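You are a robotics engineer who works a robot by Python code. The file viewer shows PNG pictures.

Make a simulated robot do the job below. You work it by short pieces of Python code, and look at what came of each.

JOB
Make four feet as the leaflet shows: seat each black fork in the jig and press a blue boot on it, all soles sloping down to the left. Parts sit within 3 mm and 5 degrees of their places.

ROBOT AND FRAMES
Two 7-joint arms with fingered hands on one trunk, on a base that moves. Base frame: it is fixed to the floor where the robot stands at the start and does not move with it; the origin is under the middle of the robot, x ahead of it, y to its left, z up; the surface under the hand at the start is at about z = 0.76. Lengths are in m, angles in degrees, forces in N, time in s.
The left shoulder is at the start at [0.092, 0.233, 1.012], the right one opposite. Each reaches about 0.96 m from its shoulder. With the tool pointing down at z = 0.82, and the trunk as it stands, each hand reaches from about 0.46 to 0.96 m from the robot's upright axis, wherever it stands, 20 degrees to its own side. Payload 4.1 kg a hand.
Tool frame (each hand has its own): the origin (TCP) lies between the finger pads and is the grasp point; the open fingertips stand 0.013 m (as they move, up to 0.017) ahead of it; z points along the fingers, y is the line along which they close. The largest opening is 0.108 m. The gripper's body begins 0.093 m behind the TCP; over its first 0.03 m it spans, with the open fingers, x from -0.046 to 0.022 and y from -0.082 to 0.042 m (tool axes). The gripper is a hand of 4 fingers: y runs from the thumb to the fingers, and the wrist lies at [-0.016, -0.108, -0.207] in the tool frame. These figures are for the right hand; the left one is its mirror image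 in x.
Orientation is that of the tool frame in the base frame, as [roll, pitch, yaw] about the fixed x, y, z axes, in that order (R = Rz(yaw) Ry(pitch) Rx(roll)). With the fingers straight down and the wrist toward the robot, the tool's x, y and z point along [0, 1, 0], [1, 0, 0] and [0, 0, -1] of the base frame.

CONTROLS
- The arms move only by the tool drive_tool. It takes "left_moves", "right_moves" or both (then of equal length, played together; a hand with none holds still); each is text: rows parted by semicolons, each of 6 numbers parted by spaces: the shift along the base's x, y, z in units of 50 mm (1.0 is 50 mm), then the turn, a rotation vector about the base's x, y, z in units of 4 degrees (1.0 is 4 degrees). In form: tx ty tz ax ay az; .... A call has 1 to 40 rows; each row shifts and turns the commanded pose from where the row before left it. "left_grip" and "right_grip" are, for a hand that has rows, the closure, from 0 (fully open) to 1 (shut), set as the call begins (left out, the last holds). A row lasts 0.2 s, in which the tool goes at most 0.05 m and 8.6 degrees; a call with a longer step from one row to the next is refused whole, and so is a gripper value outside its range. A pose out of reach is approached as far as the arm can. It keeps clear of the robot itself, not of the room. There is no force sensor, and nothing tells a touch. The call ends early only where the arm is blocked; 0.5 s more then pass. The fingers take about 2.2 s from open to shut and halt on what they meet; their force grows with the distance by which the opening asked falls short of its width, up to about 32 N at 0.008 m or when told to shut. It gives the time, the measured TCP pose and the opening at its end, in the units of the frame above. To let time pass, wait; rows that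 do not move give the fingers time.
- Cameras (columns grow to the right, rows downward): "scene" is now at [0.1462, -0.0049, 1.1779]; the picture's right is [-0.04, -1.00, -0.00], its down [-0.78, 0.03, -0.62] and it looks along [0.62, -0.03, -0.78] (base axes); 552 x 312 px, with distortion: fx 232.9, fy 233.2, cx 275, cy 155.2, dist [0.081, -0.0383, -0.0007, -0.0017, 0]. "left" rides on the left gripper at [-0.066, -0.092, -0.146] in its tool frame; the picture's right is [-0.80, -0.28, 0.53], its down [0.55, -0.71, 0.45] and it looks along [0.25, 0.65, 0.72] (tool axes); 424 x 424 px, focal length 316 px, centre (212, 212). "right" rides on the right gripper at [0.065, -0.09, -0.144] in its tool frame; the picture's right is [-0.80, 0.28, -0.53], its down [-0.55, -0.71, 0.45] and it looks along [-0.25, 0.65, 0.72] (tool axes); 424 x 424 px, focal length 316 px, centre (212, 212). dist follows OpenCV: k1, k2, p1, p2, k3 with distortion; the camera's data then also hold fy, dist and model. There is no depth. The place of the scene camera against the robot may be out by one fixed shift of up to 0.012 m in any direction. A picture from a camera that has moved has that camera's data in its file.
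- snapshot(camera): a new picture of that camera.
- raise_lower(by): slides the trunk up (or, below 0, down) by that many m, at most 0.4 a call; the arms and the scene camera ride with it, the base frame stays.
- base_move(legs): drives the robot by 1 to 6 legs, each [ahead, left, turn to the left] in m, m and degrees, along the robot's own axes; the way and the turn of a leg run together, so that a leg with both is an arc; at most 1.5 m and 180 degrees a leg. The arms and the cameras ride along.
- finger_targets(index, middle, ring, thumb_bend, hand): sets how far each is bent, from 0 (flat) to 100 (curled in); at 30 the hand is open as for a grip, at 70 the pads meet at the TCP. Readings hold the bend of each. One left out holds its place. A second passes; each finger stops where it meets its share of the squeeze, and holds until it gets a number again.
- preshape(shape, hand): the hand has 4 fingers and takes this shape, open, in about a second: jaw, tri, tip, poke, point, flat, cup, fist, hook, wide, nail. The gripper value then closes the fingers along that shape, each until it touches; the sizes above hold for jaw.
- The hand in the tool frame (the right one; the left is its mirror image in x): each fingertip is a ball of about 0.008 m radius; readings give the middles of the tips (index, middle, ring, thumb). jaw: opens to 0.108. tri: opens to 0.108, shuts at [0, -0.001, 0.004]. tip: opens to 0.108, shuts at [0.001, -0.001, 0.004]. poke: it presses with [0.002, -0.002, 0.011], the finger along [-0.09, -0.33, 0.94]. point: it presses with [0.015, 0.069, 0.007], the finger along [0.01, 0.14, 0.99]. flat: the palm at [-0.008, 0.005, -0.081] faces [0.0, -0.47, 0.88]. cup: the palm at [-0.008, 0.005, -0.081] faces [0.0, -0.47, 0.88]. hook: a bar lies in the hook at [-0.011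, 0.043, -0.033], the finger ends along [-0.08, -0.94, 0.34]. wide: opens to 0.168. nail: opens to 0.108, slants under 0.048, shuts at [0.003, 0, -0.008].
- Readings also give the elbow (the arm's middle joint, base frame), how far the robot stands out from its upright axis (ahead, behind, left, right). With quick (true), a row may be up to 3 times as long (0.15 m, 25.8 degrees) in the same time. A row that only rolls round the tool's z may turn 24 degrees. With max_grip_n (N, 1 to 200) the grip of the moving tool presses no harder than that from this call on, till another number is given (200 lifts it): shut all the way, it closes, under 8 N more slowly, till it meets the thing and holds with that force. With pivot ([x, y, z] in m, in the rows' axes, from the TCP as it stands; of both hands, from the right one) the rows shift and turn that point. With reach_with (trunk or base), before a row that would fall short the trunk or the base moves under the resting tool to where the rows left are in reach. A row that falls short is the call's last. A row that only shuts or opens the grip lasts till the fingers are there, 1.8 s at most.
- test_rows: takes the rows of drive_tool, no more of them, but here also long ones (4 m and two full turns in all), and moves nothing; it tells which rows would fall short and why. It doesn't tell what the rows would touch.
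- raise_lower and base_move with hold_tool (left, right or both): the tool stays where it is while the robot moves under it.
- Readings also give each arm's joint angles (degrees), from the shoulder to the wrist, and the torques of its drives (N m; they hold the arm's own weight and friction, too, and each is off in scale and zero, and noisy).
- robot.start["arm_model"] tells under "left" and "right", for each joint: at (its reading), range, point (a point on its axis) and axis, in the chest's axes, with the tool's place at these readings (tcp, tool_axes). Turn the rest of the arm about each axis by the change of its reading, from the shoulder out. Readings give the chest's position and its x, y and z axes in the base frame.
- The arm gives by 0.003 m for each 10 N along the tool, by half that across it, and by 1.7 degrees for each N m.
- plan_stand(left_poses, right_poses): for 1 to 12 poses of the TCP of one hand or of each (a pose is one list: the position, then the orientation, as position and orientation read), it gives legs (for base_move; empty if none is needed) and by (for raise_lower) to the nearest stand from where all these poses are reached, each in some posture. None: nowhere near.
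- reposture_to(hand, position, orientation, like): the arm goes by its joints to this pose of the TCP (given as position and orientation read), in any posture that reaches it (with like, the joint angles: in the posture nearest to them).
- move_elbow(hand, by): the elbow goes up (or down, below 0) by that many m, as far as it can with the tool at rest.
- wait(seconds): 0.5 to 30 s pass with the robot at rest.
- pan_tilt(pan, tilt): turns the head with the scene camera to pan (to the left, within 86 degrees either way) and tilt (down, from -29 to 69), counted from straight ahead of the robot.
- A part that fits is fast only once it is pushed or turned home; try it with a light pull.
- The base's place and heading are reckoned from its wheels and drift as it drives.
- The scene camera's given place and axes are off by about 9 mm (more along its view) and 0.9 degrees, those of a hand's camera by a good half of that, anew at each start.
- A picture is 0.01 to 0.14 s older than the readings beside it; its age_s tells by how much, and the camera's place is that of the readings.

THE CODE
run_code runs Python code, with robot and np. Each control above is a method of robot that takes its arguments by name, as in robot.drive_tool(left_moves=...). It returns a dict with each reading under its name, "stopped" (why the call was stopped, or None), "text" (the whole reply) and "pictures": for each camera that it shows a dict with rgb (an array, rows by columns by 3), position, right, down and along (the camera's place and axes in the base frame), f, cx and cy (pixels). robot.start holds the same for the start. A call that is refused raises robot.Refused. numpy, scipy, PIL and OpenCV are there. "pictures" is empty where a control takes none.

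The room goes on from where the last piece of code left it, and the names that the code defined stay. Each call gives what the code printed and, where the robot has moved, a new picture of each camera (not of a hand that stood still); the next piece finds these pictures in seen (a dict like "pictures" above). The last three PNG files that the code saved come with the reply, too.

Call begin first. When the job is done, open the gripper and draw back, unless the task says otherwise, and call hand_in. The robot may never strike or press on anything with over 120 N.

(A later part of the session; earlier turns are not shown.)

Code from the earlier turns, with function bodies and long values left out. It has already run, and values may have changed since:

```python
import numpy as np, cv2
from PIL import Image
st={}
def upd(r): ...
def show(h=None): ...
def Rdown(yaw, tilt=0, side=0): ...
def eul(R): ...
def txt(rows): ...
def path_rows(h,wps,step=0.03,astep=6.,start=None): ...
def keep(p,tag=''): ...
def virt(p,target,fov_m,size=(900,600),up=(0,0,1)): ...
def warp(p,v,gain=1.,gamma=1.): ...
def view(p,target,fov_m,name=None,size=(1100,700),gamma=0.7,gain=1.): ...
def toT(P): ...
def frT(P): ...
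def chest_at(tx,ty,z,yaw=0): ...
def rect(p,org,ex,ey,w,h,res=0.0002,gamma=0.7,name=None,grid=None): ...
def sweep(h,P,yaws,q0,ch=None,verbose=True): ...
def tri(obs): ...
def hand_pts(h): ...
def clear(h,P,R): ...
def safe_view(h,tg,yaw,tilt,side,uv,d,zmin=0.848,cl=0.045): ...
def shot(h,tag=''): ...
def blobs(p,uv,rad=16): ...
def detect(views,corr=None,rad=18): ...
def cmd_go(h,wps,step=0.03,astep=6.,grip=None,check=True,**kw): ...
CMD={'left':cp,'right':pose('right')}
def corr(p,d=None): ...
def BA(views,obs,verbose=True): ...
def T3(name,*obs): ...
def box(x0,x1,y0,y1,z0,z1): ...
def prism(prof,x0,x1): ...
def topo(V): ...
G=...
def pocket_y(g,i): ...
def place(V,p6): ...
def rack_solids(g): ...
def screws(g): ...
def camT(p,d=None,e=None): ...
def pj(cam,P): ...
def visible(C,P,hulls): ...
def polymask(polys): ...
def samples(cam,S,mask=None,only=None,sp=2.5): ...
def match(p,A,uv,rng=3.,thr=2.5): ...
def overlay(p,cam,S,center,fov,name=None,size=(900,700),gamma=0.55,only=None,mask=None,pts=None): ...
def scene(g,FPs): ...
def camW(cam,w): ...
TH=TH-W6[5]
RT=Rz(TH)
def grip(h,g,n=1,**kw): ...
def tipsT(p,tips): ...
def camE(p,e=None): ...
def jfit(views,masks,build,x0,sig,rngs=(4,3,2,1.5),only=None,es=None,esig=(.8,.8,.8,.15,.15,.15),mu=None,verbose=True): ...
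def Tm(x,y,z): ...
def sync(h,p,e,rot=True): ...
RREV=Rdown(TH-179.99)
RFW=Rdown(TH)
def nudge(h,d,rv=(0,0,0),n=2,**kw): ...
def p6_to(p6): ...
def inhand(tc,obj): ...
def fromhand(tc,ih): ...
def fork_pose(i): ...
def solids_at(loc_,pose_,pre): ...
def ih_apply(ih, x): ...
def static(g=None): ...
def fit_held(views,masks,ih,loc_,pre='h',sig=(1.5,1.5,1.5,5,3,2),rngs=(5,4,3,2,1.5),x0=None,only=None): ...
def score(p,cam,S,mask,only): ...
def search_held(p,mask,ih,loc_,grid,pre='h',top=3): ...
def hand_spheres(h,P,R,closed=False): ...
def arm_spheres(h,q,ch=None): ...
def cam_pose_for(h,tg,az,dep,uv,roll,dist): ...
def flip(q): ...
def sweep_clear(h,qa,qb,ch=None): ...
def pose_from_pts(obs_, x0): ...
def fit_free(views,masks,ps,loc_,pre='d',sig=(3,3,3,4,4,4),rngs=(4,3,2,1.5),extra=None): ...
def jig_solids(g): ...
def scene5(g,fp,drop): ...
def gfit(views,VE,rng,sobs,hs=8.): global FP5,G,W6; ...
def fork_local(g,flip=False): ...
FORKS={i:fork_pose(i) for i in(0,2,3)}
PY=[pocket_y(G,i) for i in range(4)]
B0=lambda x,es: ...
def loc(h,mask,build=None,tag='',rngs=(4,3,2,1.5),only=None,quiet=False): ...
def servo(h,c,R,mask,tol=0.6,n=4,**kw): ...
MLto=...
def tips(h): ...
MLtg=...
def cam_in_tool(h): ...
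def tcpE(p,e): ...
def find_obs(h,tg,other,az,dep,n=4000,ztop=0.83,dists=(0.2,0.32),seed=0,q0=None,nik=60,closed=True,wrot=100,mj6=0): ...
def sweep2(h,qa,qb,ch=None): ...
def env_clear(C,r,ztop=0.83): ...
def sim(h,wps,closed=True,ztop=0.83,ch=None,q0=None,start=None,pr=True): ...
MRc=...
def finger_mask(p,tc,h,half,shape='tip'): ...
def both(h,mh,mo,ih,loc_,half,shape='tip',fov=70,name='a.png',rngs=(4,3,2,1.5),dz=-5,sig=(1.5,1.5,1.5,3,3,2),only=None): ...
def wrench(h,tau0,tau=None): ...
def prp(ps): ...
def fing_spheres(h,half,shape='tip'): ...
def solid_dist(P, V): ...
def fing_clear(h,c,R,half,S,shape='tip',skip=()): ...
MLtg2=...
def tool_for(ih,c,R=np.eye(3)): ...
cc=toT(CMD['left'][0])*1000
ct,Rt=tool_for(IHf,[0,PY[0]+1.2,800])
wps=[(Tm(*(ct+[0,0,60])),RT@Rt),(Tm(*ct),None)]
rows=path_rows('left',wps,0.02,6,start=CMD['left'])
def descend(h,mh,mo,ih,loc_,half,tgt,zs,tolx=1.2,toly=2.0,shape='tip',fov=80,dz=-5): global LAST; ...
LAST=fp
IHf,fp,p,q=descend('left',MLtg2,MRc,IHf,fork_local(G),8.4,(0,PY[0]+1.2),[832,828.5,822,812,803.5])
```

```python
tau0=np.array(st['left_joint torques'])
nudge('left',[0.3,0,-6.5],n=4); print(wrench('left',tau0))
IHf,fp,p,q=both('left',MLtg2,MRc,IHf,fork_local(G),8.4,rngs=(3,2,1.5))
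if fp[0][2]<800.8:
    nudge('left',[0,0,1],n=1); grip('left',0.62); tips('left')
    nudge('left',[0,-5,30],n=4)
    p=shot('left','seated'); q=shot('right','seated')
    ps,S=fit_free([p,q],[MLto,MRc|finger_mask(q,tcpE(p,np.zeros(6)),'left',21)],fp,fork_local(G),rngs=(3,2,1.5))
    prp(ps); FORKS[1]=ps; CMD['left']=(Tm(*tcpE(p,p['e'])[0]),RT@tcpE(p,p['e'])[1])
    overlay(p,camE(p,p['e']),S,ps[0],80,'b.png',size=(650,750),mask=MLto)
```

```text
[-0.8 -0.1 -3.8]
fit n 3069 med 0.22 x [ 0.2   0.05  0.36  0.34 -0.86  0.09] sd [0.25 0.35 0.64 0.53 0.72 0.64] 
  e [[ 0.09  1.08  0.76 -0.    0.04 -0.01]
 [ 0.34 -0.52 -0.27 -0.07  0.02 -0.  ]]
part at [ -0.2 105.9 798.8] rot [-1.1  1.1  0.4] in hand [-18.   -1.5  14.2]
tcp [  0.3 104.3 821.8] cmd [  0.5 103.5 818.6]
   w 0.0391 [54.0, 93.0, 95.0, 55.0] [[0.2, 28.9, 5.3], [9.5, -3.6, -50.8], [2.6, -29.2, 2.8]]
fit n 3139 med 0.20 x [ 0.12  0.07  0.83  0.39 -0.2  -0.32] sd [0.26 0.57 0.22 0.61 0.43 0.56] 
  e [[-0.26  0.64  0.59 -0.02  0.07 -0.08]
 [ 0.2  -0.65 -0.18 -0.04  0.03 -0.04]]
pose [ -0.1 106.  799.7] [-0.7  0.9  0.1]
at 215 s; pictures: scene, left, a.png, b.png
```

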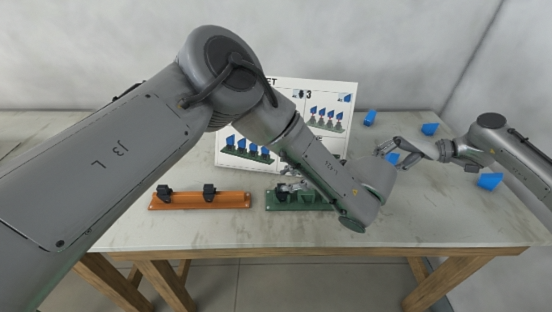

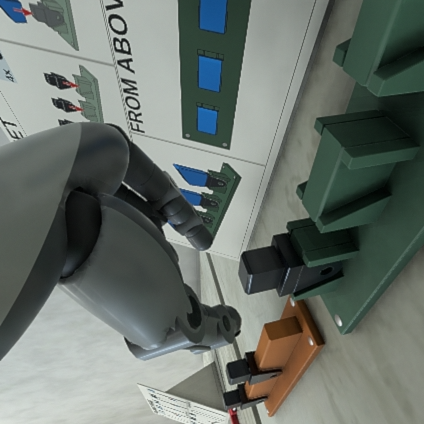

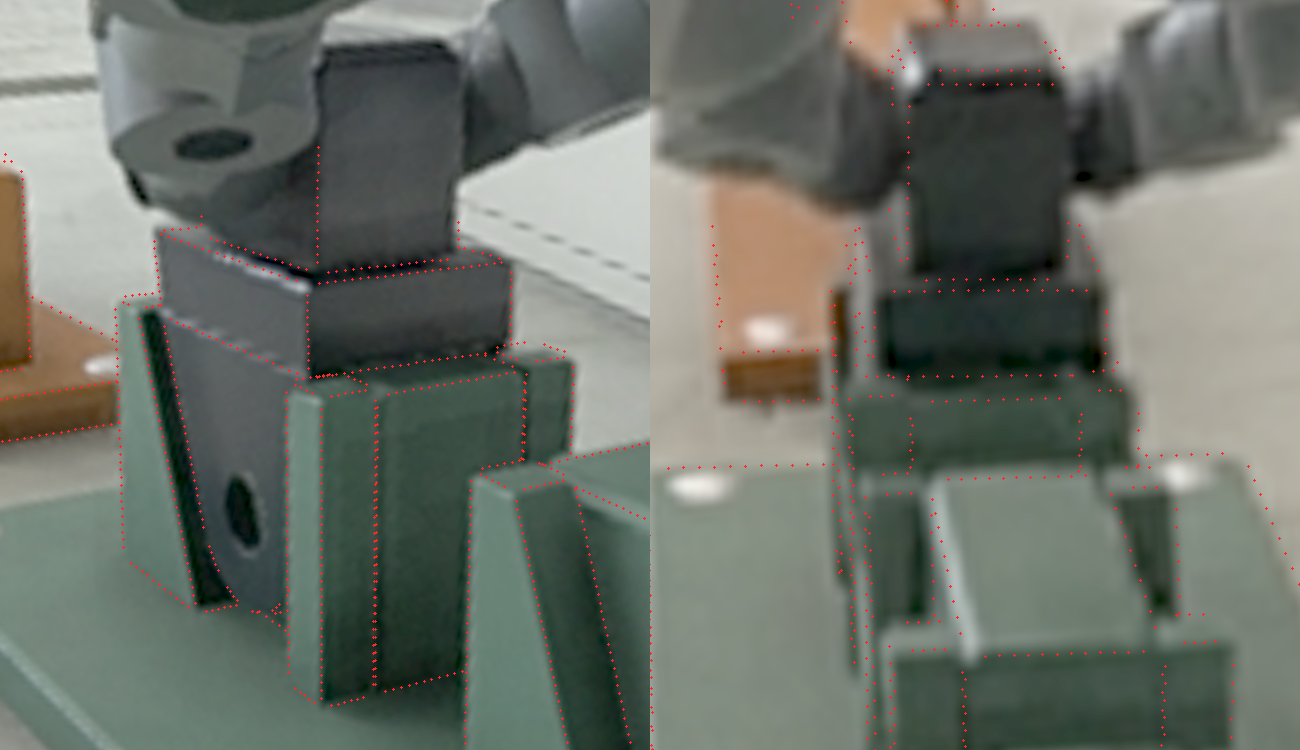

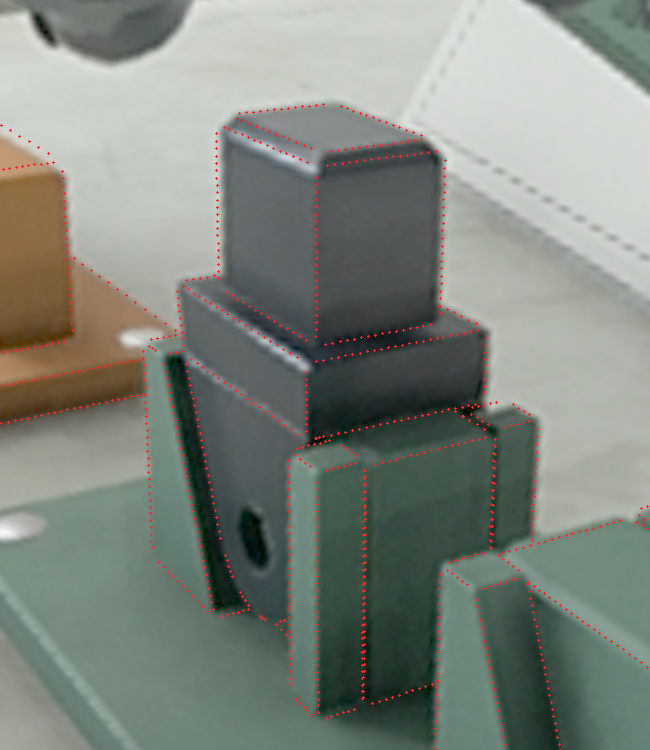

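```python
def pick_fork(i,R):
    global IHf,fp
    f=FORKS[i][0]; Rl=RT.T@R; c=f+[0,0,19.5]-Rl@[-0.8,-1.2,3.5]
    cmd_go('left',[(Tm(c[0],c[1],850),R)],step=0.012,grip=0.6)
    p=servo('left',[c[0],c[1],850],R,MLto,tol=2,n=1)
    cmd_go('left',[(Tm(*c),R)],step=0.006)
    p=servo('left',c,R,MLto,tol=1.2,n=3)
    if np.abs(p['c']-c).max()>2: raise RuntimeError('not centred')
    grip('left',1.0,max_grip_n=12); tips('left')
    p=loc('left',MLtg); IH=inhand((p['c'],p['R']),FORKS[i]); FORKS.pop(i)
    IHf,fp,S=fit_held([p],[MLtg],IH,fork_local(G),rngs=(3,2,1.5)); a=overlay(p,camE(p,p['e']),S,fp[0]+[0,0,5],70,size=(600,650),mask=MLtg)['rgb']
    nudge('left',[0,0,36],n=8)
    p=shot('left','lift'); tips('left')
    IHf,fp,S=fit_held([p],[MLtg],IHf,fork_local(G),rngs=(4,3,2,1.5)); b=overlay(p,camE(p,p['e']),S,fp[0]+[0,0,5],70,size=(600,650),mask=MLtg)['rgb']
    CMD['left']=(Tm(*tcpE(p,p['e'])[0]),RT@tcpE(p,p['e'])[1])
    Image.fromarray(np.hstack([a,b])).save('a.png')
cc=toT(CMD['left'][0])*1000
cmd_go('left',[(Tm(cc[0],cc[1],890),None),(Tm(0,220,900),RFW),(Tm(0,429,885),RFW)],step=0.025,astep=5); show('left')
pick_fork(0,RFW)
```

```text
left T [ -0.7 425.8 885.6] err [-0.7 -3.2  0.6] [ 0.4  -0.2   0.57] w 0.0394
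left [0.3365, 0.3618, 0.8856] [179.8, -0.4, 100.8] w 0.0394 q [93.7, 82.6, -115.1, 134.1, 36.6, -52.7, 96.2] elb [-0.0011, 0.5733, 1.2363]
base [-0.1881, -0.021, 9.2] chest [-0.1826, -0.0193, 1.1176] out [0.722, 0.289, 0.636, 0.612] t 220.3
left T [ -1.2 426.6 850.4] err [-2.6 -3.6  0.4] [ 0.4  -0.2   0.57] w 0.041
  servo off [-2.3 -1.9 -0.6] [0.35 0.13 0.57] e [-0.8  1.2  1.8]
  servo off [-0.5  0.2  0.1] [-0.21  0.1  -0.01] e [-0.6  0.3  0.3]
left T [  1.2 428.3 824.1] err [-0.1 -2.   1.1] [-0.1  -0.1  -0.13] w 0.041
  servo off [ 0.4 -0.   0.1] [-0.17  0.05 -0.04] e [-0.1 -0.   0.1]
   w 0.0124 [67.0, 97.0, 99.0, 64.0] [[-2.1, 10.5, 4.4], [9.7, -3.9, -56.6], [0.2, -16.0, 3.6]]
left seen at [  1.9 430.6 823.6] vs cmd [0.1 0.5 0.5] [-0.04 -0.05  0.03] e [-0.2  0.3  0.5 -0.1 -0.  -0. ]
fit n 636 med 0.17 x [-0.73  0.08 -0.37  0.26  0.39  2.61] sd [0.35 0.62 0.99 0.52 0.56 0.71] 
  e [[ 0.04  0.04  0.08 -0.02  0.01  0.01]]
part at [  0.3 428.7 799.9] rot [ 0.   0.9 -2.5] in hand [-1.6 -1.8 23.2]
   w 0.0109 [66.0, 100.0, 100.0, 64.0] [[-3.3, 12.0, 4.9], [8.3, -3.5, -63.4], [0.2, -16.0, 3.6]]
fit n 635 med 0.17 x [-0.39  0.07 -0.19  1.62 -0.43  1.68] sd [0.33 0.58 0.95 0.48 0.44 0.59] 
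  e [[-0.71  0.73  0.84  0.01  0.07  0.06]]
part at [  2.2 428.2 835.9] rot [-0.6  2.5 -4.1] in hand [-2.1 -2.4 22.9]
at 228 s; pictures: scene, left, a.png
```

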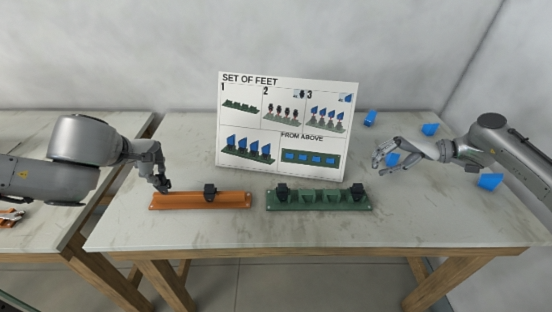

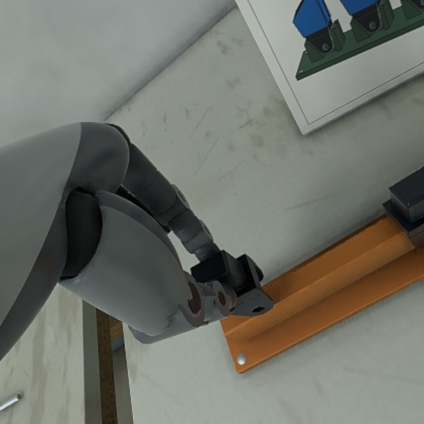

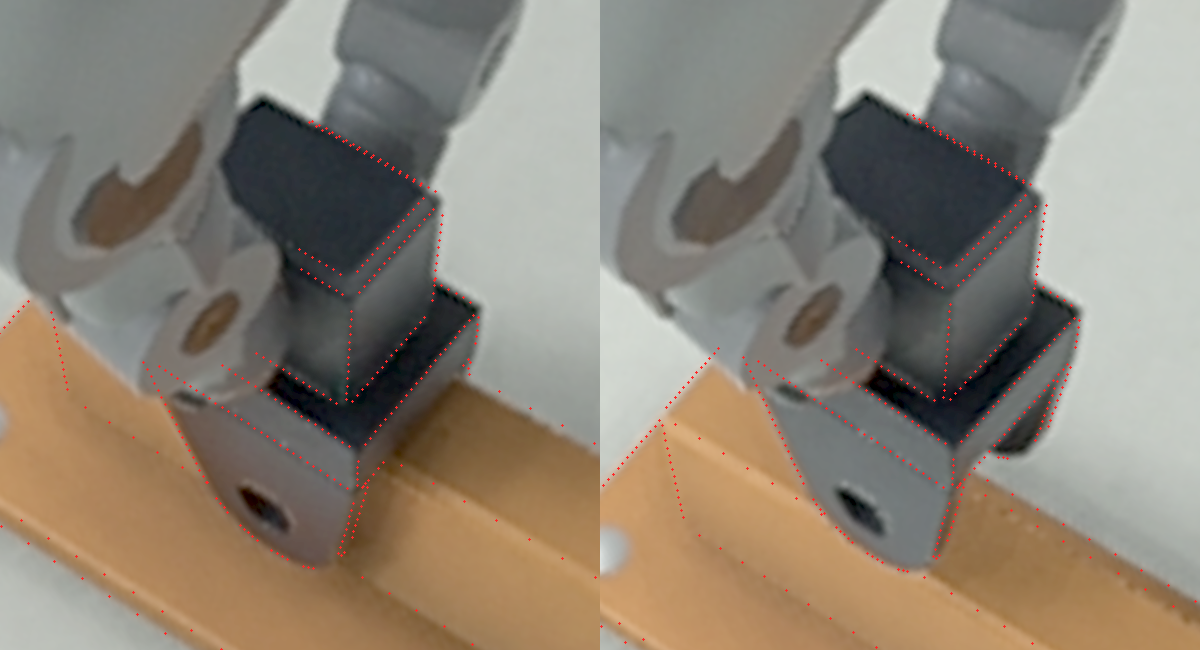

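```python
for k in range(2):
    upd(robot.wait(seconds=6)); p=shot('left','lift'); tips('left')
    IHf,fp,S=fit_held([p],[MLtg],IHf,fork_local(G),rngs=(3,2,1.5))
overlay(p,camE(p,p['e']),S,fp[0]+[0,0,5],70,'a.png',size=(600,650),mask=MLtg);
```

```text
w 0.0106 [66.0, 100.0, 100.0, 64.0] [[-1.6, 11.5, 5.0], [8.3, -3.5, -63.4], [0.2, -16.0, 3.6]]
fit n 641 med 0.15 x [ 0.67 -0.09 -0.13  0.02  1.05 -3.05] sd [0.33 0.58 0.96 0.49 0.43 0.58] 
  e [[-0.9   0.62  0.8   0.01  0.08  0.06]]
part at [  1.9 429.1 835.8] rot [ 0.5  2.6 -1.1] in hand [-1.2 -2.4 22.8]
   w 0.0103 [66.0, 100.0, 100.0, 64.0] [[-1.6, 11.5, 5.0], [8.3, -3.5, -63.4], [0.2, -16.0, 3.6]]
fit n 632 med 0.17 x [ 0.02 -0.33  0.01 -0.73  0.03 -0.48] sd [0.33 0.59 0.95 0.49 0.42 0.6 ] 
  e [[-0.91  0.62  0.81  0.01  0.09  0.06]]
part at [  1.8 429.1 835.8] rot [ 0.6  1.9 -0.6] in hand [-1.2 -2.4 22.9]
at 240 s; pictures: scene, a.png
```

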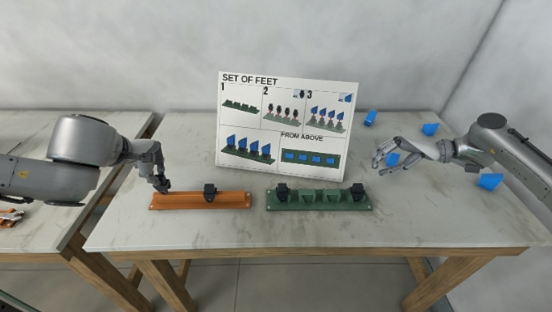

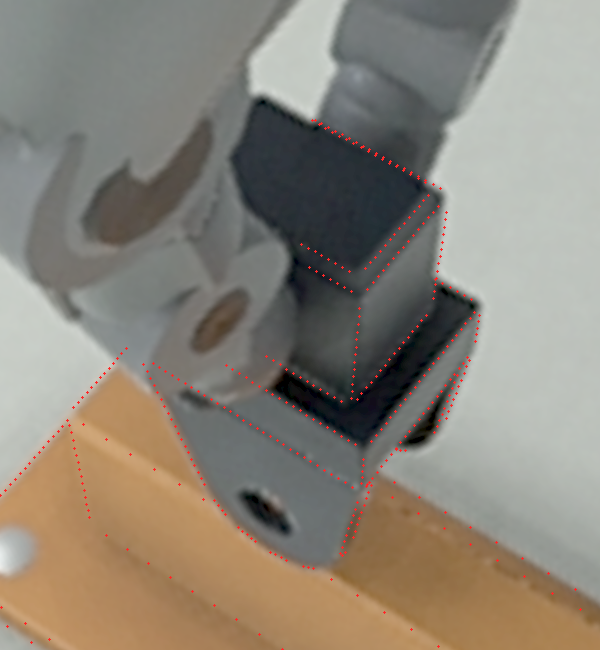

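```python
cr=toT(CMD['right'][0])*1000
wr=[(Tm(cr[0]-3,cr[1]+25,cr[2]+25),None)]; sim('right',wr); cmd_go('right',wr,step=0.015)
def carry_to(j,via=()):
    global IHf,fp,LAST
    cc=toT(CMD['left'][0])*1000; ct,Rt=tool_for(IHf,[0,PY[j]+1.2,800])
    cmd_go('left',[(Tm(cc[0],cc[1],895),None)]+list(via)+[(Tm(ct[0],ct[1],895),RT@Rt)],step=0.016,astep=5); tips('left')
    if st['left_width']<0.006: raise RuntimeError('lost')
    cmd_go('left',[(Tm(*(ct+[0,0,39])),None)],step=0.008)
    IHf,fp,p,q=both('left',MLtg,MRc,IHf,fork_local(G),8.4,fov=80,rngs=(5,4,3,2,1.5)); LAST=fp; print('target y',PY[j]+1.2)
carry_to(1)
```

```text
seg hand clr 0.045 arm clr 0.107 err 0.0000 j6 -64..-64 [ 37.  59. -28.  79. 133. -64. -49.]
right T [  63.9 -160.8  853.5] err [ 0.3 -0.2  0.4] [-0.07 -0.04 -0.14] w 0.0098
left T [  0.1  35.  895.3] err [-1.7 -2.7  0.3] [ 0.46 -0.76 -0.25] w 0.0101
   w 0.0101 [66.0, 100.0, 100.0, 64.0] [[-1.6, 11.5, 5.0], [8.3, -3.5, -63.4], [0.2, -16.0, 3.6]]
left T [  0.8  36.3 863.8] err [-0.9 -1.5  1.9] [ 0.46 -0.76 -0.25] w 0.0103
fit n 2945 med 0.17 x [-0.14 -0.36 -0.69 -0.1  -0.04 -0.2 ] sd [0.19 0.25 0.37 0.38 0.41 0.53] 
  e [[-0.09  1.1   0.36  0.1  -0.06  0.01]
 [-0.26 -0.88  0.49 -0.04 -0.08  0.04]]
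part at [ -0.1  35.9 840.4] rot [ 0.5 -0.6 -0.1] in hand [-1.3 -2.7 22.2]
tcp [  1.7  37.3 862.6] cmd [  1.7  37.8 861.9]
target y 36.265184943264615
at 249 s; pictures: scene, right, left, a.png
```

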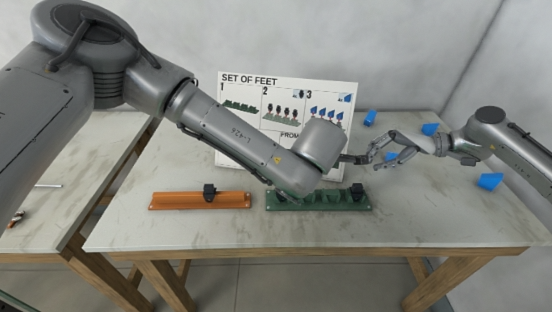

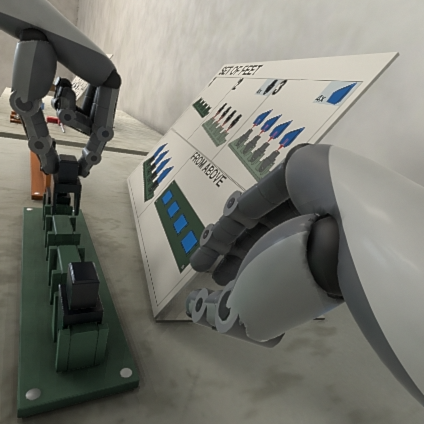

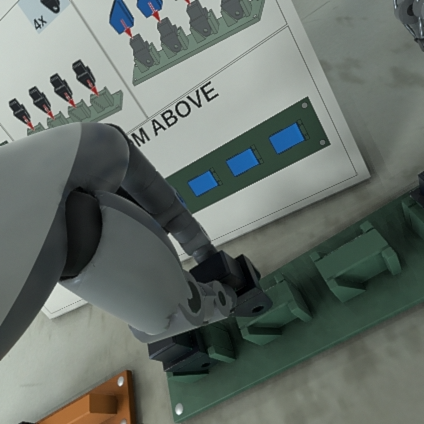

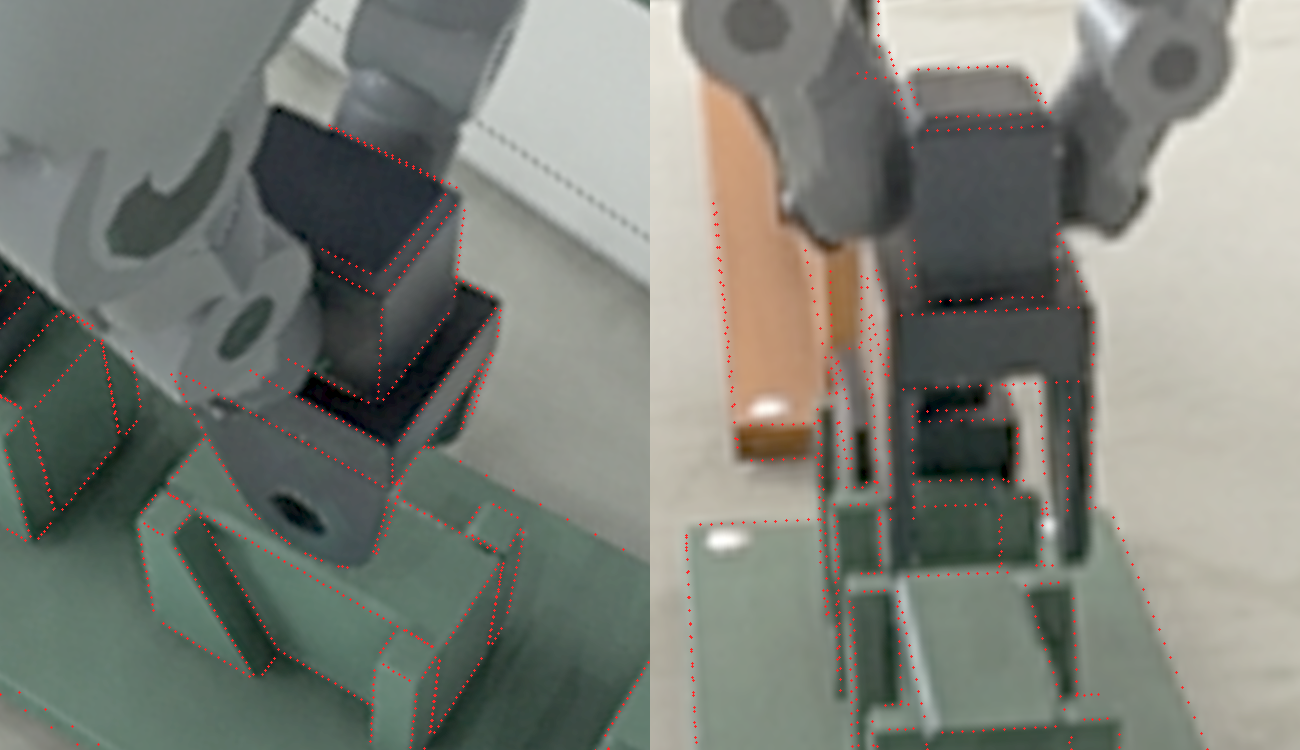

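```python
def seat_fork(i,j):
    global IHf,fp,p,q
    IHf,fp,p,q=descend('left',MLtg,MRc,IHf,fork_local(G),8.4,(0,PY[j]+1.2),[832,828.5,822,812,803.5])
    if fp[0][2]>806: return
    tau0=np.array(st['left_joint torques'])
    nudge('left',[-0.5*fp[0][0],0,797.8-fp[0][2]],n=4); print(wrench('left',tau0))
    IHf,fp,p,q=both('left',MLtg,MRc,IHf,fork_local(G),8.4,rngs=(3,2,1.5))
    if fp[0][2]<800.9:
        nudge('left',[0,0,1],n=1); grip('left',0.62); tips('left')
        nudge('left',[0,0,35],n=4)
        p=shot('left','seated'); q=shot('right','seated')
        ps,S=fit_free([p,q],[MLto,MRc|finger_mask(q,tcpE(p,np.zeros(6)),'left',21)],fp,fork_local(G),rngs=(3,2,1.5))
        prp(ps); FORKS[i]=ps; CMD['left']=(Tm(*tcpE(p,p['e'])[0]),RT@tcpE(p,p['e'])[1])
        overlay(p,camE(p,p['e']),S,ps[0],80,'b.png',size=(650,750),mask=MLto)
seat_fork(0,1)
```

```text
fit n 2875 med 0.17 x [-0.08  0.05 -0.31  0.36  0.04 -0.02] sd [0.18 0.24 0.36 0.36 0.43 0.53] 
  e [[-0.33 -0.43 -0.2   0.03 -0.   -0.04]
 [-0.19 -0.94  0.4  -0.03 -0.1   0.06]]
part at [ -0.7  36.1 831.5] rot [ 0.5 -0.2 -0.1] in hand [-1.4 -2.8 21.9]
tcp [  1.3  37.6 853.5] cmd [  1.8  38.  853.6]
  F [-0.1  0.1  0.2]
fit n 2865 med 0.16 x [ 0.01 -0.18  0.14 -0.47 -0.09 -0.22] sd [0.18 0.25 0.36 0.36 0.42 0.52] 
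  e [[-0.18 -0.52  0.04  0.09 -0.02 -0.04]
 [-0.21 -0.87  0.39 -0.01 -0.08  0.04]]
part at [  0.1  36.1 829.3] rot [ 0.4 -0.7  0.1] in hand [-1.4 -2.8 22. ]
tcp [  2.   37.6 851.4] cmd [  2.3  38.1 850.6]
  F [ 0.   0.1 -0.3]
fit n 2850 med 0.17 x [-0.06 -0.08 -0.18  0.67 -0.08 -0.23] sd [0.18 0.25 0.37 0.39 0.43 0.52] 
  e [[-0.17  0.73  0.46  0.12 -0.04  0.03]
 [-0.22 -1.05  0.51 -0.01 -0.08  0.05]]
part at [ -0.2  36.1 821.8] rot [0.4 0.1 0.4] in hand [-1.5 -3.2 21.8]
tcp [  2.2  37.8 843.7] cmd [  2.3  38.3 843.3]
  F [-1.7  0.7  1.2]
fit n 2846 med 0.17 x [-0.07 -0.14 -0.2   0.29 -0.03 -0.1 ] sd [0.18 0.24 0.36 0.43 0.45 0.53] 
  e [[ 0.25 -1.53  0.38 -0.04 -0.02 -0.05]
 [-0.17 -1.15  0.42  0.02 -0.07  0.06]]
part at [ -0.2  36.7 812.2] rot [0.3 0.3 0.5] in hand [-1.6 -3.4 21.6]
tcp [  2.4  38.4 833.9] cmd [  2.4  38.3 833.5]
  F [ 0.7 -0.1 -0.9]
fit n 2799 med 0.17 x [0.05 0.18 0.1  0.42 0.55 0.14] sd [0.19 0.25 0.39 0.52 0.52 0.61] 
  e [[-0.27 -0.81 -0.39  0.01 -0.02 -0.08]
 [-0.16 -1.02  0.44  0.01 -0.07  0.08]]
part at [ -0.2  36.  803.1] rot [0.9 0.8 0.3] in hand [-1.3 -3.4 21.7]
tcp [  2.4  37.4 824.9] cmd [  2.5  38.1 824.8]
  F [-1.2  0.8  0.7]
[-1.1  0.7 -1.7]
fit n 2787 med 0.16 x [-0.04  0.03 -0.13 -0.4  -0.68 -0.11] sd [0.19 0.24 0.37 0.53 0.55 0.64] 
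  e [[-0.12 -0.8  -0.13 -0.    0.01  0.05]
 [-0.16 -0.9   0.44  0.02 -0.09  0.1 ]]
part at [ -0.4  36.2 800. ] rot [0.1 0.3 0.4] in hand [-1.6 -3.2 21.6]
tcp [  2.   38.  821.7] cmd [  2.6  38.1 819.5]
   w 0.0405 [54.0, 94.0, 95.0, 55.0] [[0.2, 27.1, 3.6], [8.5, -5.4, -52.3], [2.0, -29.3, 3.2]]
fit n 2742 med 0.17 x [ 0.2   0.17 -0.02  0.46 -0.4   0.07] sd [0.2  0.27 0.32 0.65 0.49 0.62] 
  e [[ 0.27 -1.33 -0.1  -0.02 -0.02  0.03]
 [-0.24 -1.01  0.5   0.01 -0.07  0.04]]
pose [ -0.2  36.4 800. ] [ 0.6 -0.1  0.5]
at 259 s; pictures: scene, left, a.png, b.png
```

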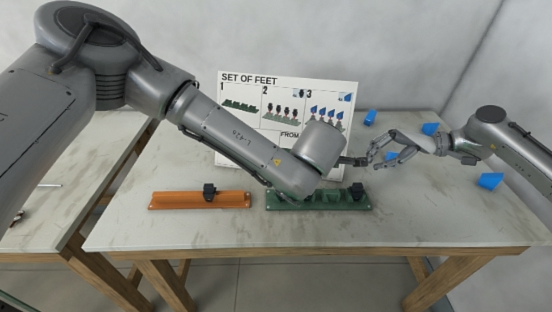

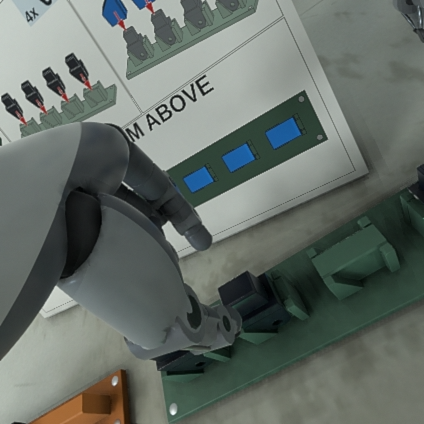

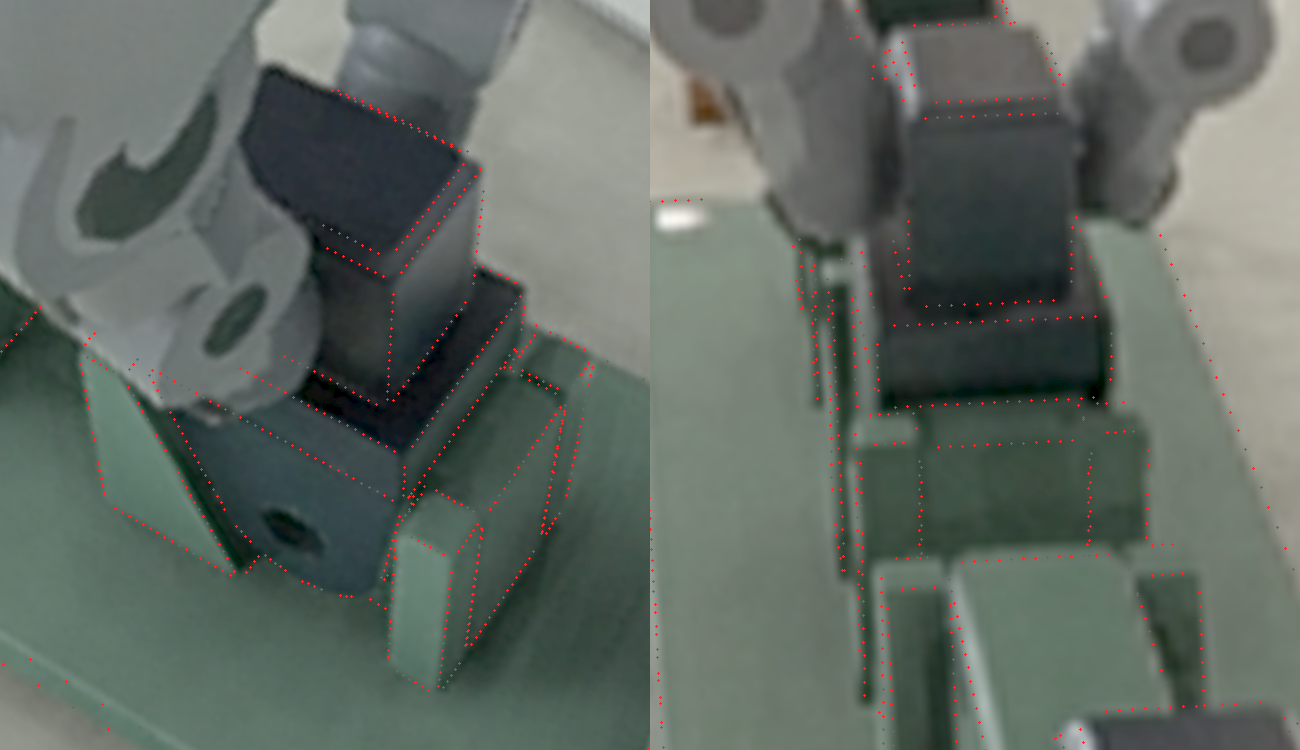

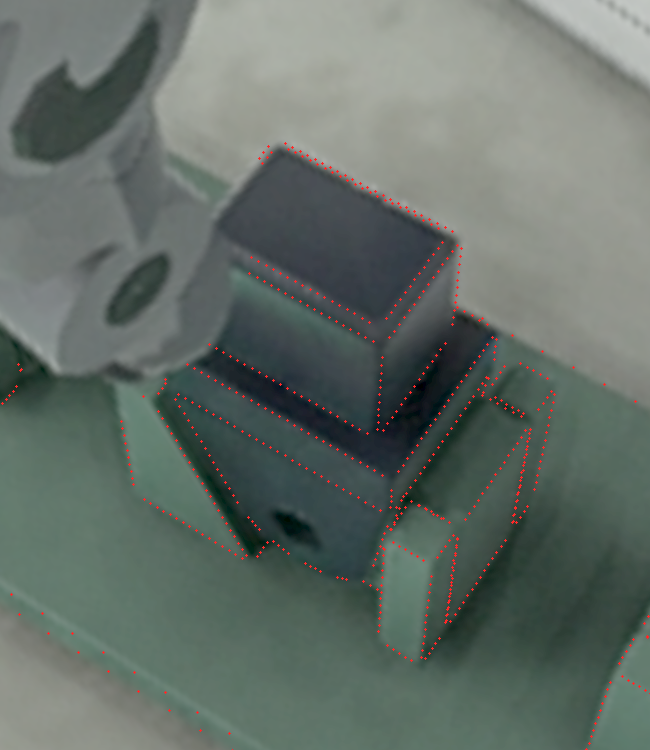

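```python
cc=toT(CMD['left'][0])*1000
cmd_go('left',[(Tm(cc[0],cc[1],890),None),(Tm(-10,250,895),RFW)],step=0.025); show('left')
upd(robot.move_elbow(hand='left',by=-0.15)); show('left')
wps=[(Tm(-10,280,895),Rdown(TH-60)),(Tm(-5,300,895),Rdown(TH-120)),(Tm(0,307,885),RREV)]
sim('left',wps)
cmd_go('left',wps,step=0.025,astep=6); show('left')
pick_fork(2,RREV)
```

```text
left T [-10.6 249.8 897.7] err [-0.6 -0.2  2.7] [-0.3  -0.2  -0.03] w 0.0409
left [0.3581, 0.1869, 0.8977] [179.8, 0.3, 100.2] w 0.0409 q [97.4, 58.2, -108.1, 135.0, 42.8, -69.1, 113.6] elb [0.1355, 0.4822, 1.2392]
base [-0.1881, -0.021, 9.2] chest [-0.1814, -0.019, 1.1182] out [0.718, 0.289, 0.522, 0.618] t 261.4
left [0.358, 0.1864, 0.8973] [180.0, 0.1, 100.2] w 0.0409 q [70.1, 55.3, -75.0, 134.7, 42.2, -88.9, 96.4] elb [0.1259, 0.5046, 1.1001]
base [-0.1881, -0.021, 9.2] chest [-0.1812, -0.0195, 1.1178] out [0.718, 0.289, 0.537, 0.619] t 262.8
  seg hand clr 0.050 arm clr 0.209 err 0.0000 j6 -80..-44 [ 72.  70. -76. 127.  75. -44.  19.]
  seg hand clr 0.050 arm clr 0.203 err 0.0000 j6 -75..-43 [ 73.  59. -65. 101. 123. -75. -67.]
  seg hand clr 0.041 arm clr 0.143 err 0.0000 j6 -108..-83 [  80.   45.  -70.   88.  122. -108. -116.]
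left T [ -0.6 307.4 887.1] err [-0.6  0.4  2.1] [0.1  0.   0.06] w 0.0409
left [0.3577, 0.2454, 0.8871] [180.0, 0.1, -79.7] w 0.0409 q [83.1, 46.5, -74.5, 88.9, 125.1, -105.1, -116.3] elb [0.1834, 0.4439, 1.148]
base [-0.1881, -0.021, 9.2] chest [-0.1812, -0.0188, 1.1132] out [0.748, 0.289, 0.469, 0.621] t 269.5
left T [ -2.  307.4 852.8] err [-1.   1.   2.8] [0.2  0.1  0.06] w 0.0422
  servo off [-0.8  1.7  1.9] [0.12 0.28 0.16] e [0.1 0.9 0.1]
left T [ -1.3 305.4 823.5] err [-0.3 -1.   0.6] [0.2  0.1  0.06] w 0.0422
  servo off [-0.4 -0.3 -0.5] [0.03 0.28 0.3 ] e [-0.2  0.7  1.8]
   w 0.0137 [66.0, 97.0, 99.0, 65.0] [[-0.9, 12.9, 4.1], [8.4, -3.8, -57.2], [-0.3, -14.9, 3.4]]
left seen at [ -1.3 305.2 821.1] vs cmd [ 0.  -0.9 -1.3] [ 0.02  0.05 -0.09] e [-0.1 -0.   0.1 -0.   0.   0. ]
fit n 769 med 0.17 x [-0.    0.53 -0.14  1.21 -0.46 -0.02] sd [0.35 0.63 1.03 0.71 0.55 0.71] 
  e [[-0.04  0.19  0.74  0.12 -0.07  0.  ]]
part at [  0.2 307.6 800.8] rot [  -0.1    1.  -180. ] in hand [-2.2 -1.6 21. ]
   w 0.014 [66.0, 100.0, 100.0, 64.0] [[-0.9, 12.9, 4.1], [8.5, -2.8, -63.0], [-0.3, -14.9, 3.4]]
fit n 882 med 0.20 x [ 0.16  0.03 -0.05 -0.02  0.58  0.22] sd [0.34 0.59 0.99 0.49 0.4  0.61] 
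  e [[-0.26  0.39 -0.04  0.12 -0.07 -0.02]]
part at [  0.2 307.3 838.3] rot [  0.4   1.1 179.8] in hand [-1.8 -1.5 20.9]
at 276 s; pictures: scene, left, a.png
```

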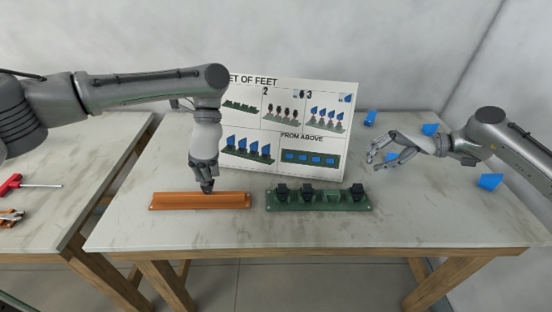

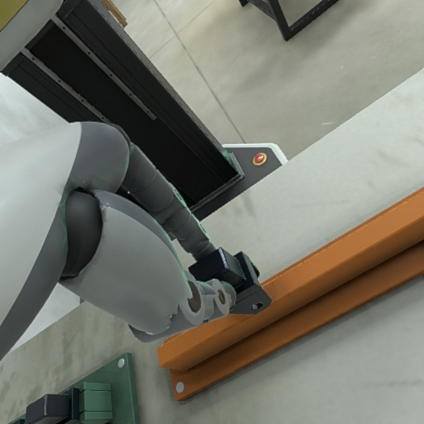

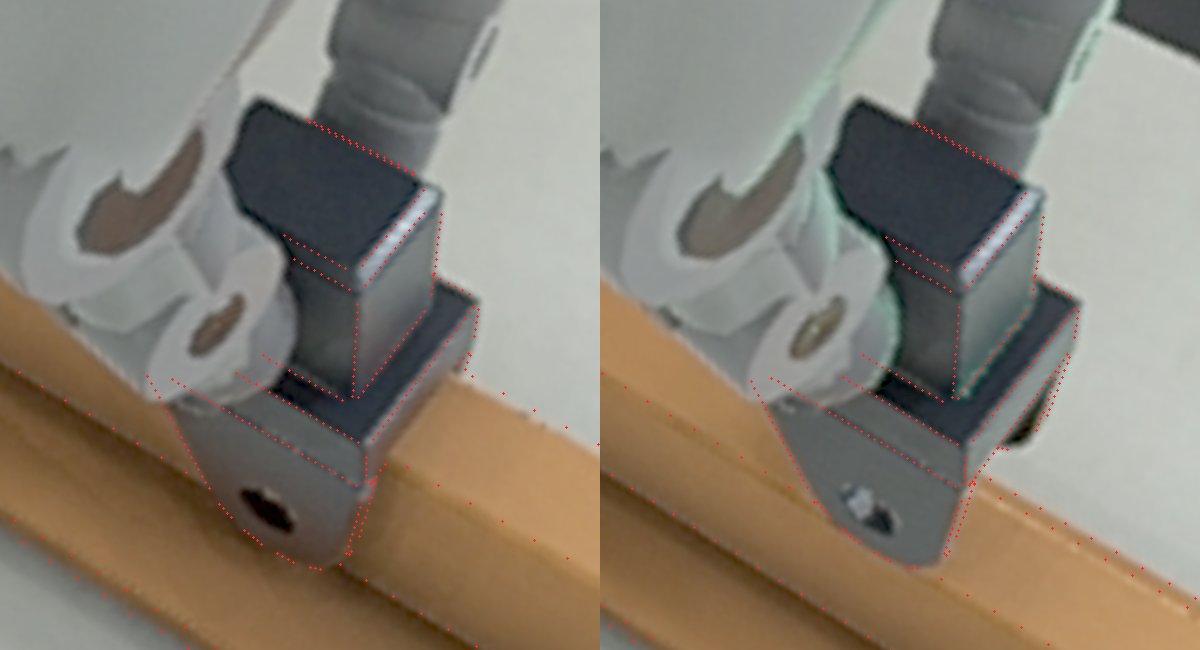

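```python
cmd_go('left',[(Tm(0,307,870),None),(Tm(-5,300,872),Rdown(TH-120)),(Tm(-5,290,872),Rdown(TH-90))],step=0.015,astep=4); tips('left')
cmd_go('left',[(Tm(-5,280,872),Rdown(TH-45)),(Tm(-5,260,872),RFW)],step=0.015,astep=4); tips('left')
p=shot('left','turned'); IHf,fp,S=fit_held([p],[MLtg],IHf,fork_local(G),rngs=(4,3,2,1.5))
carry_to(2)
```

```text
left T [ -3.6 289.7 870. ] err [ 1.4 -0.3 -2. ] [-0.   -0.2  -0.23] w 0.0139
   w 0.0139 [66.0, 100.0, 100.0, 65.0] [[-0.9, 12.9, 4.1], [8.5, -2.8, -63.0], [-0.3, -14.9, 3.4]]
left T [ -3.6 259.5 871.8] err [ 1.4 -0.5 -0.2] [-0.1   0.4  -0.33] w 0.0139
   w 0.0139 [66.0, 100.0, 100.0, 65.0] [[-0.9, 12.9, 4.1], [8.5, -2.8, -63.0], [-0.3, -14.9, 3.4]]
fit n 780 med 0.13 x [-0.11  0.1   0.24  0.15  0.29 -0.2 ] sd [0.33 0.58 0.95 0.48 0.43 0.61] 
  e [[-0.52  0.54 -0.    0.05  0.04  0.02]]
part at [ -5.5 259.5 849.2] rot [ 0.9  1.9 -0.5] in hand [-1.8 -1.5 21.2]
left T [  1.9 -33.3 893.6] err [ 0.9 -1.6 -1.4] [ 0.39  0.03 -0.3 ] w 0.0139
   w 0.0139 [66.0, 100.0, 100.0, 65.0] [[-0.9, 12.9, 4.1], [8.5, -2.8, -63.0], [-0.3, -14.9, 3.4]]
left T [  1.3 -32.1 858.7] err [ 0.3 -0.3 -1.5] [ 0.29  0.03 -0.3 ] w 0.0141
fit n 3234 med 0.16 x [-0.    0.28  0.19  0.56  0.25 -0.01] sd [0.18 0.23 0.34 0.32 0.41 0.46] 
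  e [[ 0.14 -0.87  0.95 -0.09  0.01  0.05]
 [-0.23 -0.89  0.36  0.01 -0.06  0.09]]
part at [  1.3 -32.9 836.4] rot [ 0.4  0.9 -0.3] in hand [-1.7 -1.4 21.4]
tcp [  2.3 -30.9 857.8] cmd [  1.  -31.7 860.2]
target y -33.86518494326461
at 293 s; pictures: scene, left, a.png
```

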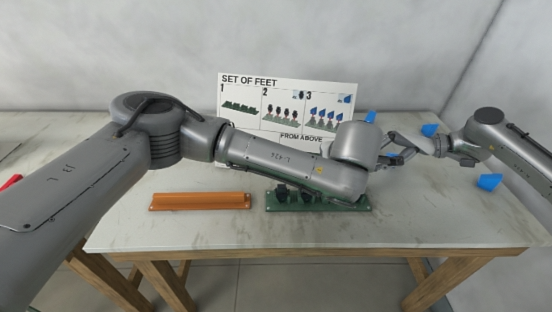

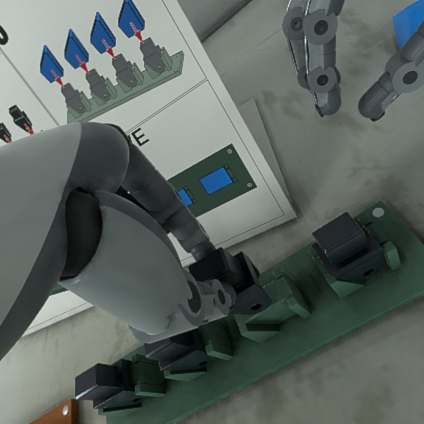

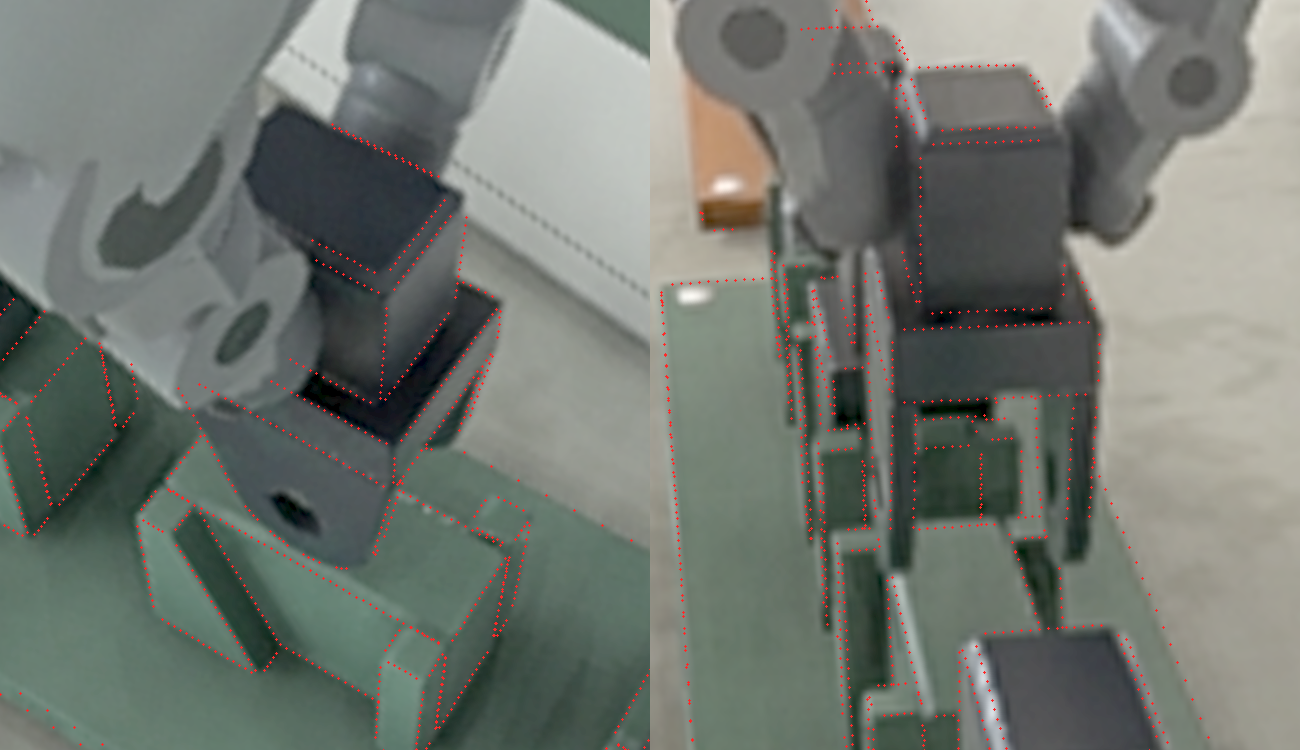

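```python
seat_fork(2,2)
```

```text
fit n 3173 med 0.16 x [ 0.04 -0.02  0.15 -0.46  0.01  0.2 ] sd [0.18 0.23 0.35 0.32 0.43 0.49] 
  e [[-1.12 -0.35  0.51 -0.02  0.01  0.13]
 [-0.26 -1.01  0.32  0.03 -0.04  0.05]]
part at [ -0.2 -34.5 832.4] rot [ 0.5  0.4 -0.5] in hand [-1.7 -1.3 21.5]
tcp [  0.7 -32.6 853.9] cmd [  0.1 -32.4 855.8]
  F [-2.   1.1  1.5]
fit n 3110 med 0.15 x [-0.03 -0.06 -0.13  0.3  -0.25 -0.54] sd [0.19 0.23 0.35 0.31 0.43 0.5 ] 
  e [[ 0.49 -0.47  0.33 -0.07 -0.03 -0.01]
 [-0.24 -0.89  0.37  0.02 -0.05  0.04]]
part at [ -0.4 -34.2 828.8] rot [0.2 0.6 0. ] in hand [-1.8 -1.4 21.4]
tcp [  0.6 -32.2 850.2] cmd [  0.2 -31.9 851.9]
  F [-3.   1.5  2.2]
fit n 3122 med 0.16 x [ 0.    0.1   0.08  0.15  0.04 -0.02] sd [0.18 0.23 0.34 0.34 0.44 0.49] 
  e [[-0.04 -1.18  0.45 -0.11 -0.03  0.05]
 [-0.24 -0.97  0.3   0.02 -0.05  0.04]]
part at [  0.  -33.6 822.1] rot [0.2 0.9 0. ] in hand [-1.8 -1.4 21.5]
tcp [  1.  -31.6 843.5] cmd [  0.5 -31.7 845.1]
  F [-0.4  0.2 -0.2]
fit n 3106 med 0.16 x [-0.04 -0.14 -0.1  -0.12  0.19  0.12] sd [0.18 0.22 0.34 0.37 0.45 0.5 ] 
  e [[-0.69 -0.64  0.11 -0.11  0.    0.02]
 [-0.27 -0.84  0.37  0.   -0.06  0.08]]
part at [ -0.3 -33.5 812.2] rot [ 0.4  0.7 -0.1] in hand [-1.7 -1.5 21.4]
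tcp [  0.8 -31.4 833.6] cmd [  0.5 -31.9 835. ]
  F [-2.1  1.1  1.8]
fit n 3077 med 0.16 x [-0.1  -0.03  0.02  0.39 -0.06  0.45] sd [0.19 0.21 0.35 0.4  0.49 0.55] 
  e [[ 0.25 -0.77  1.19 -0.06  0.01  0.04]
 [-0.19 -0.96  0.54 -0.03 -0.08  0.12]]
part at [ -0.4 -33.4 802.9] rot [ 0.3  1.  -0.5] in hand [-1.8 -1.6 21.4]
tcp [  0.8 -31.2 824.3] cmd [  0.7 -32.1 826.3]
  F [-1.8  1.1  1.7]
[ 0.6  0.  -3.7]
fit n 3086 med 0.16 x [-0.18 -0.01 -0.26 -0.1  -0.38 -0.29] sd [0.19 0.22 0.35 0.42 0.55 0.6 ] 
  e [[ 0.06 -0.33  0.14 -0.08  0.01 -0.04]
 [-0.36 -0.82  0.48 -0.01 -0.09  0.05]]
part at [ -0.5 -34.1 799.9] rot [-0.1  0.9 -0.3] in hand [-2.2 -1.6 21.1]
tcp [  0.7 -31.6 821. ] cmd [  0.9 -32.1 821.2]
   w 0.0422 [54.0, 93.0, 95.0, 54.0] [[-0.4, 28.2, 3.9], [10.1, -3.2, -51.6], [2.0, -28.8, 3.1]]
fit n 3046 med 0.19 x [ 0.26  0.1  -0.08  0.3  -0.74  0.28] sd [0.16 0.26 0.31 0.64 0.41 0.56] 
  e [[-1.29 -0.31 -1.72 -0.18  0.09  0.02]
 [-0.28 -0.98  0.35  0.04 -0.06  0.03]]
pose [ -0.3 -34.  799.8] [0.2 0.2 0. ]
at 303 s; pictures: scene, left, a.png, b.png
```

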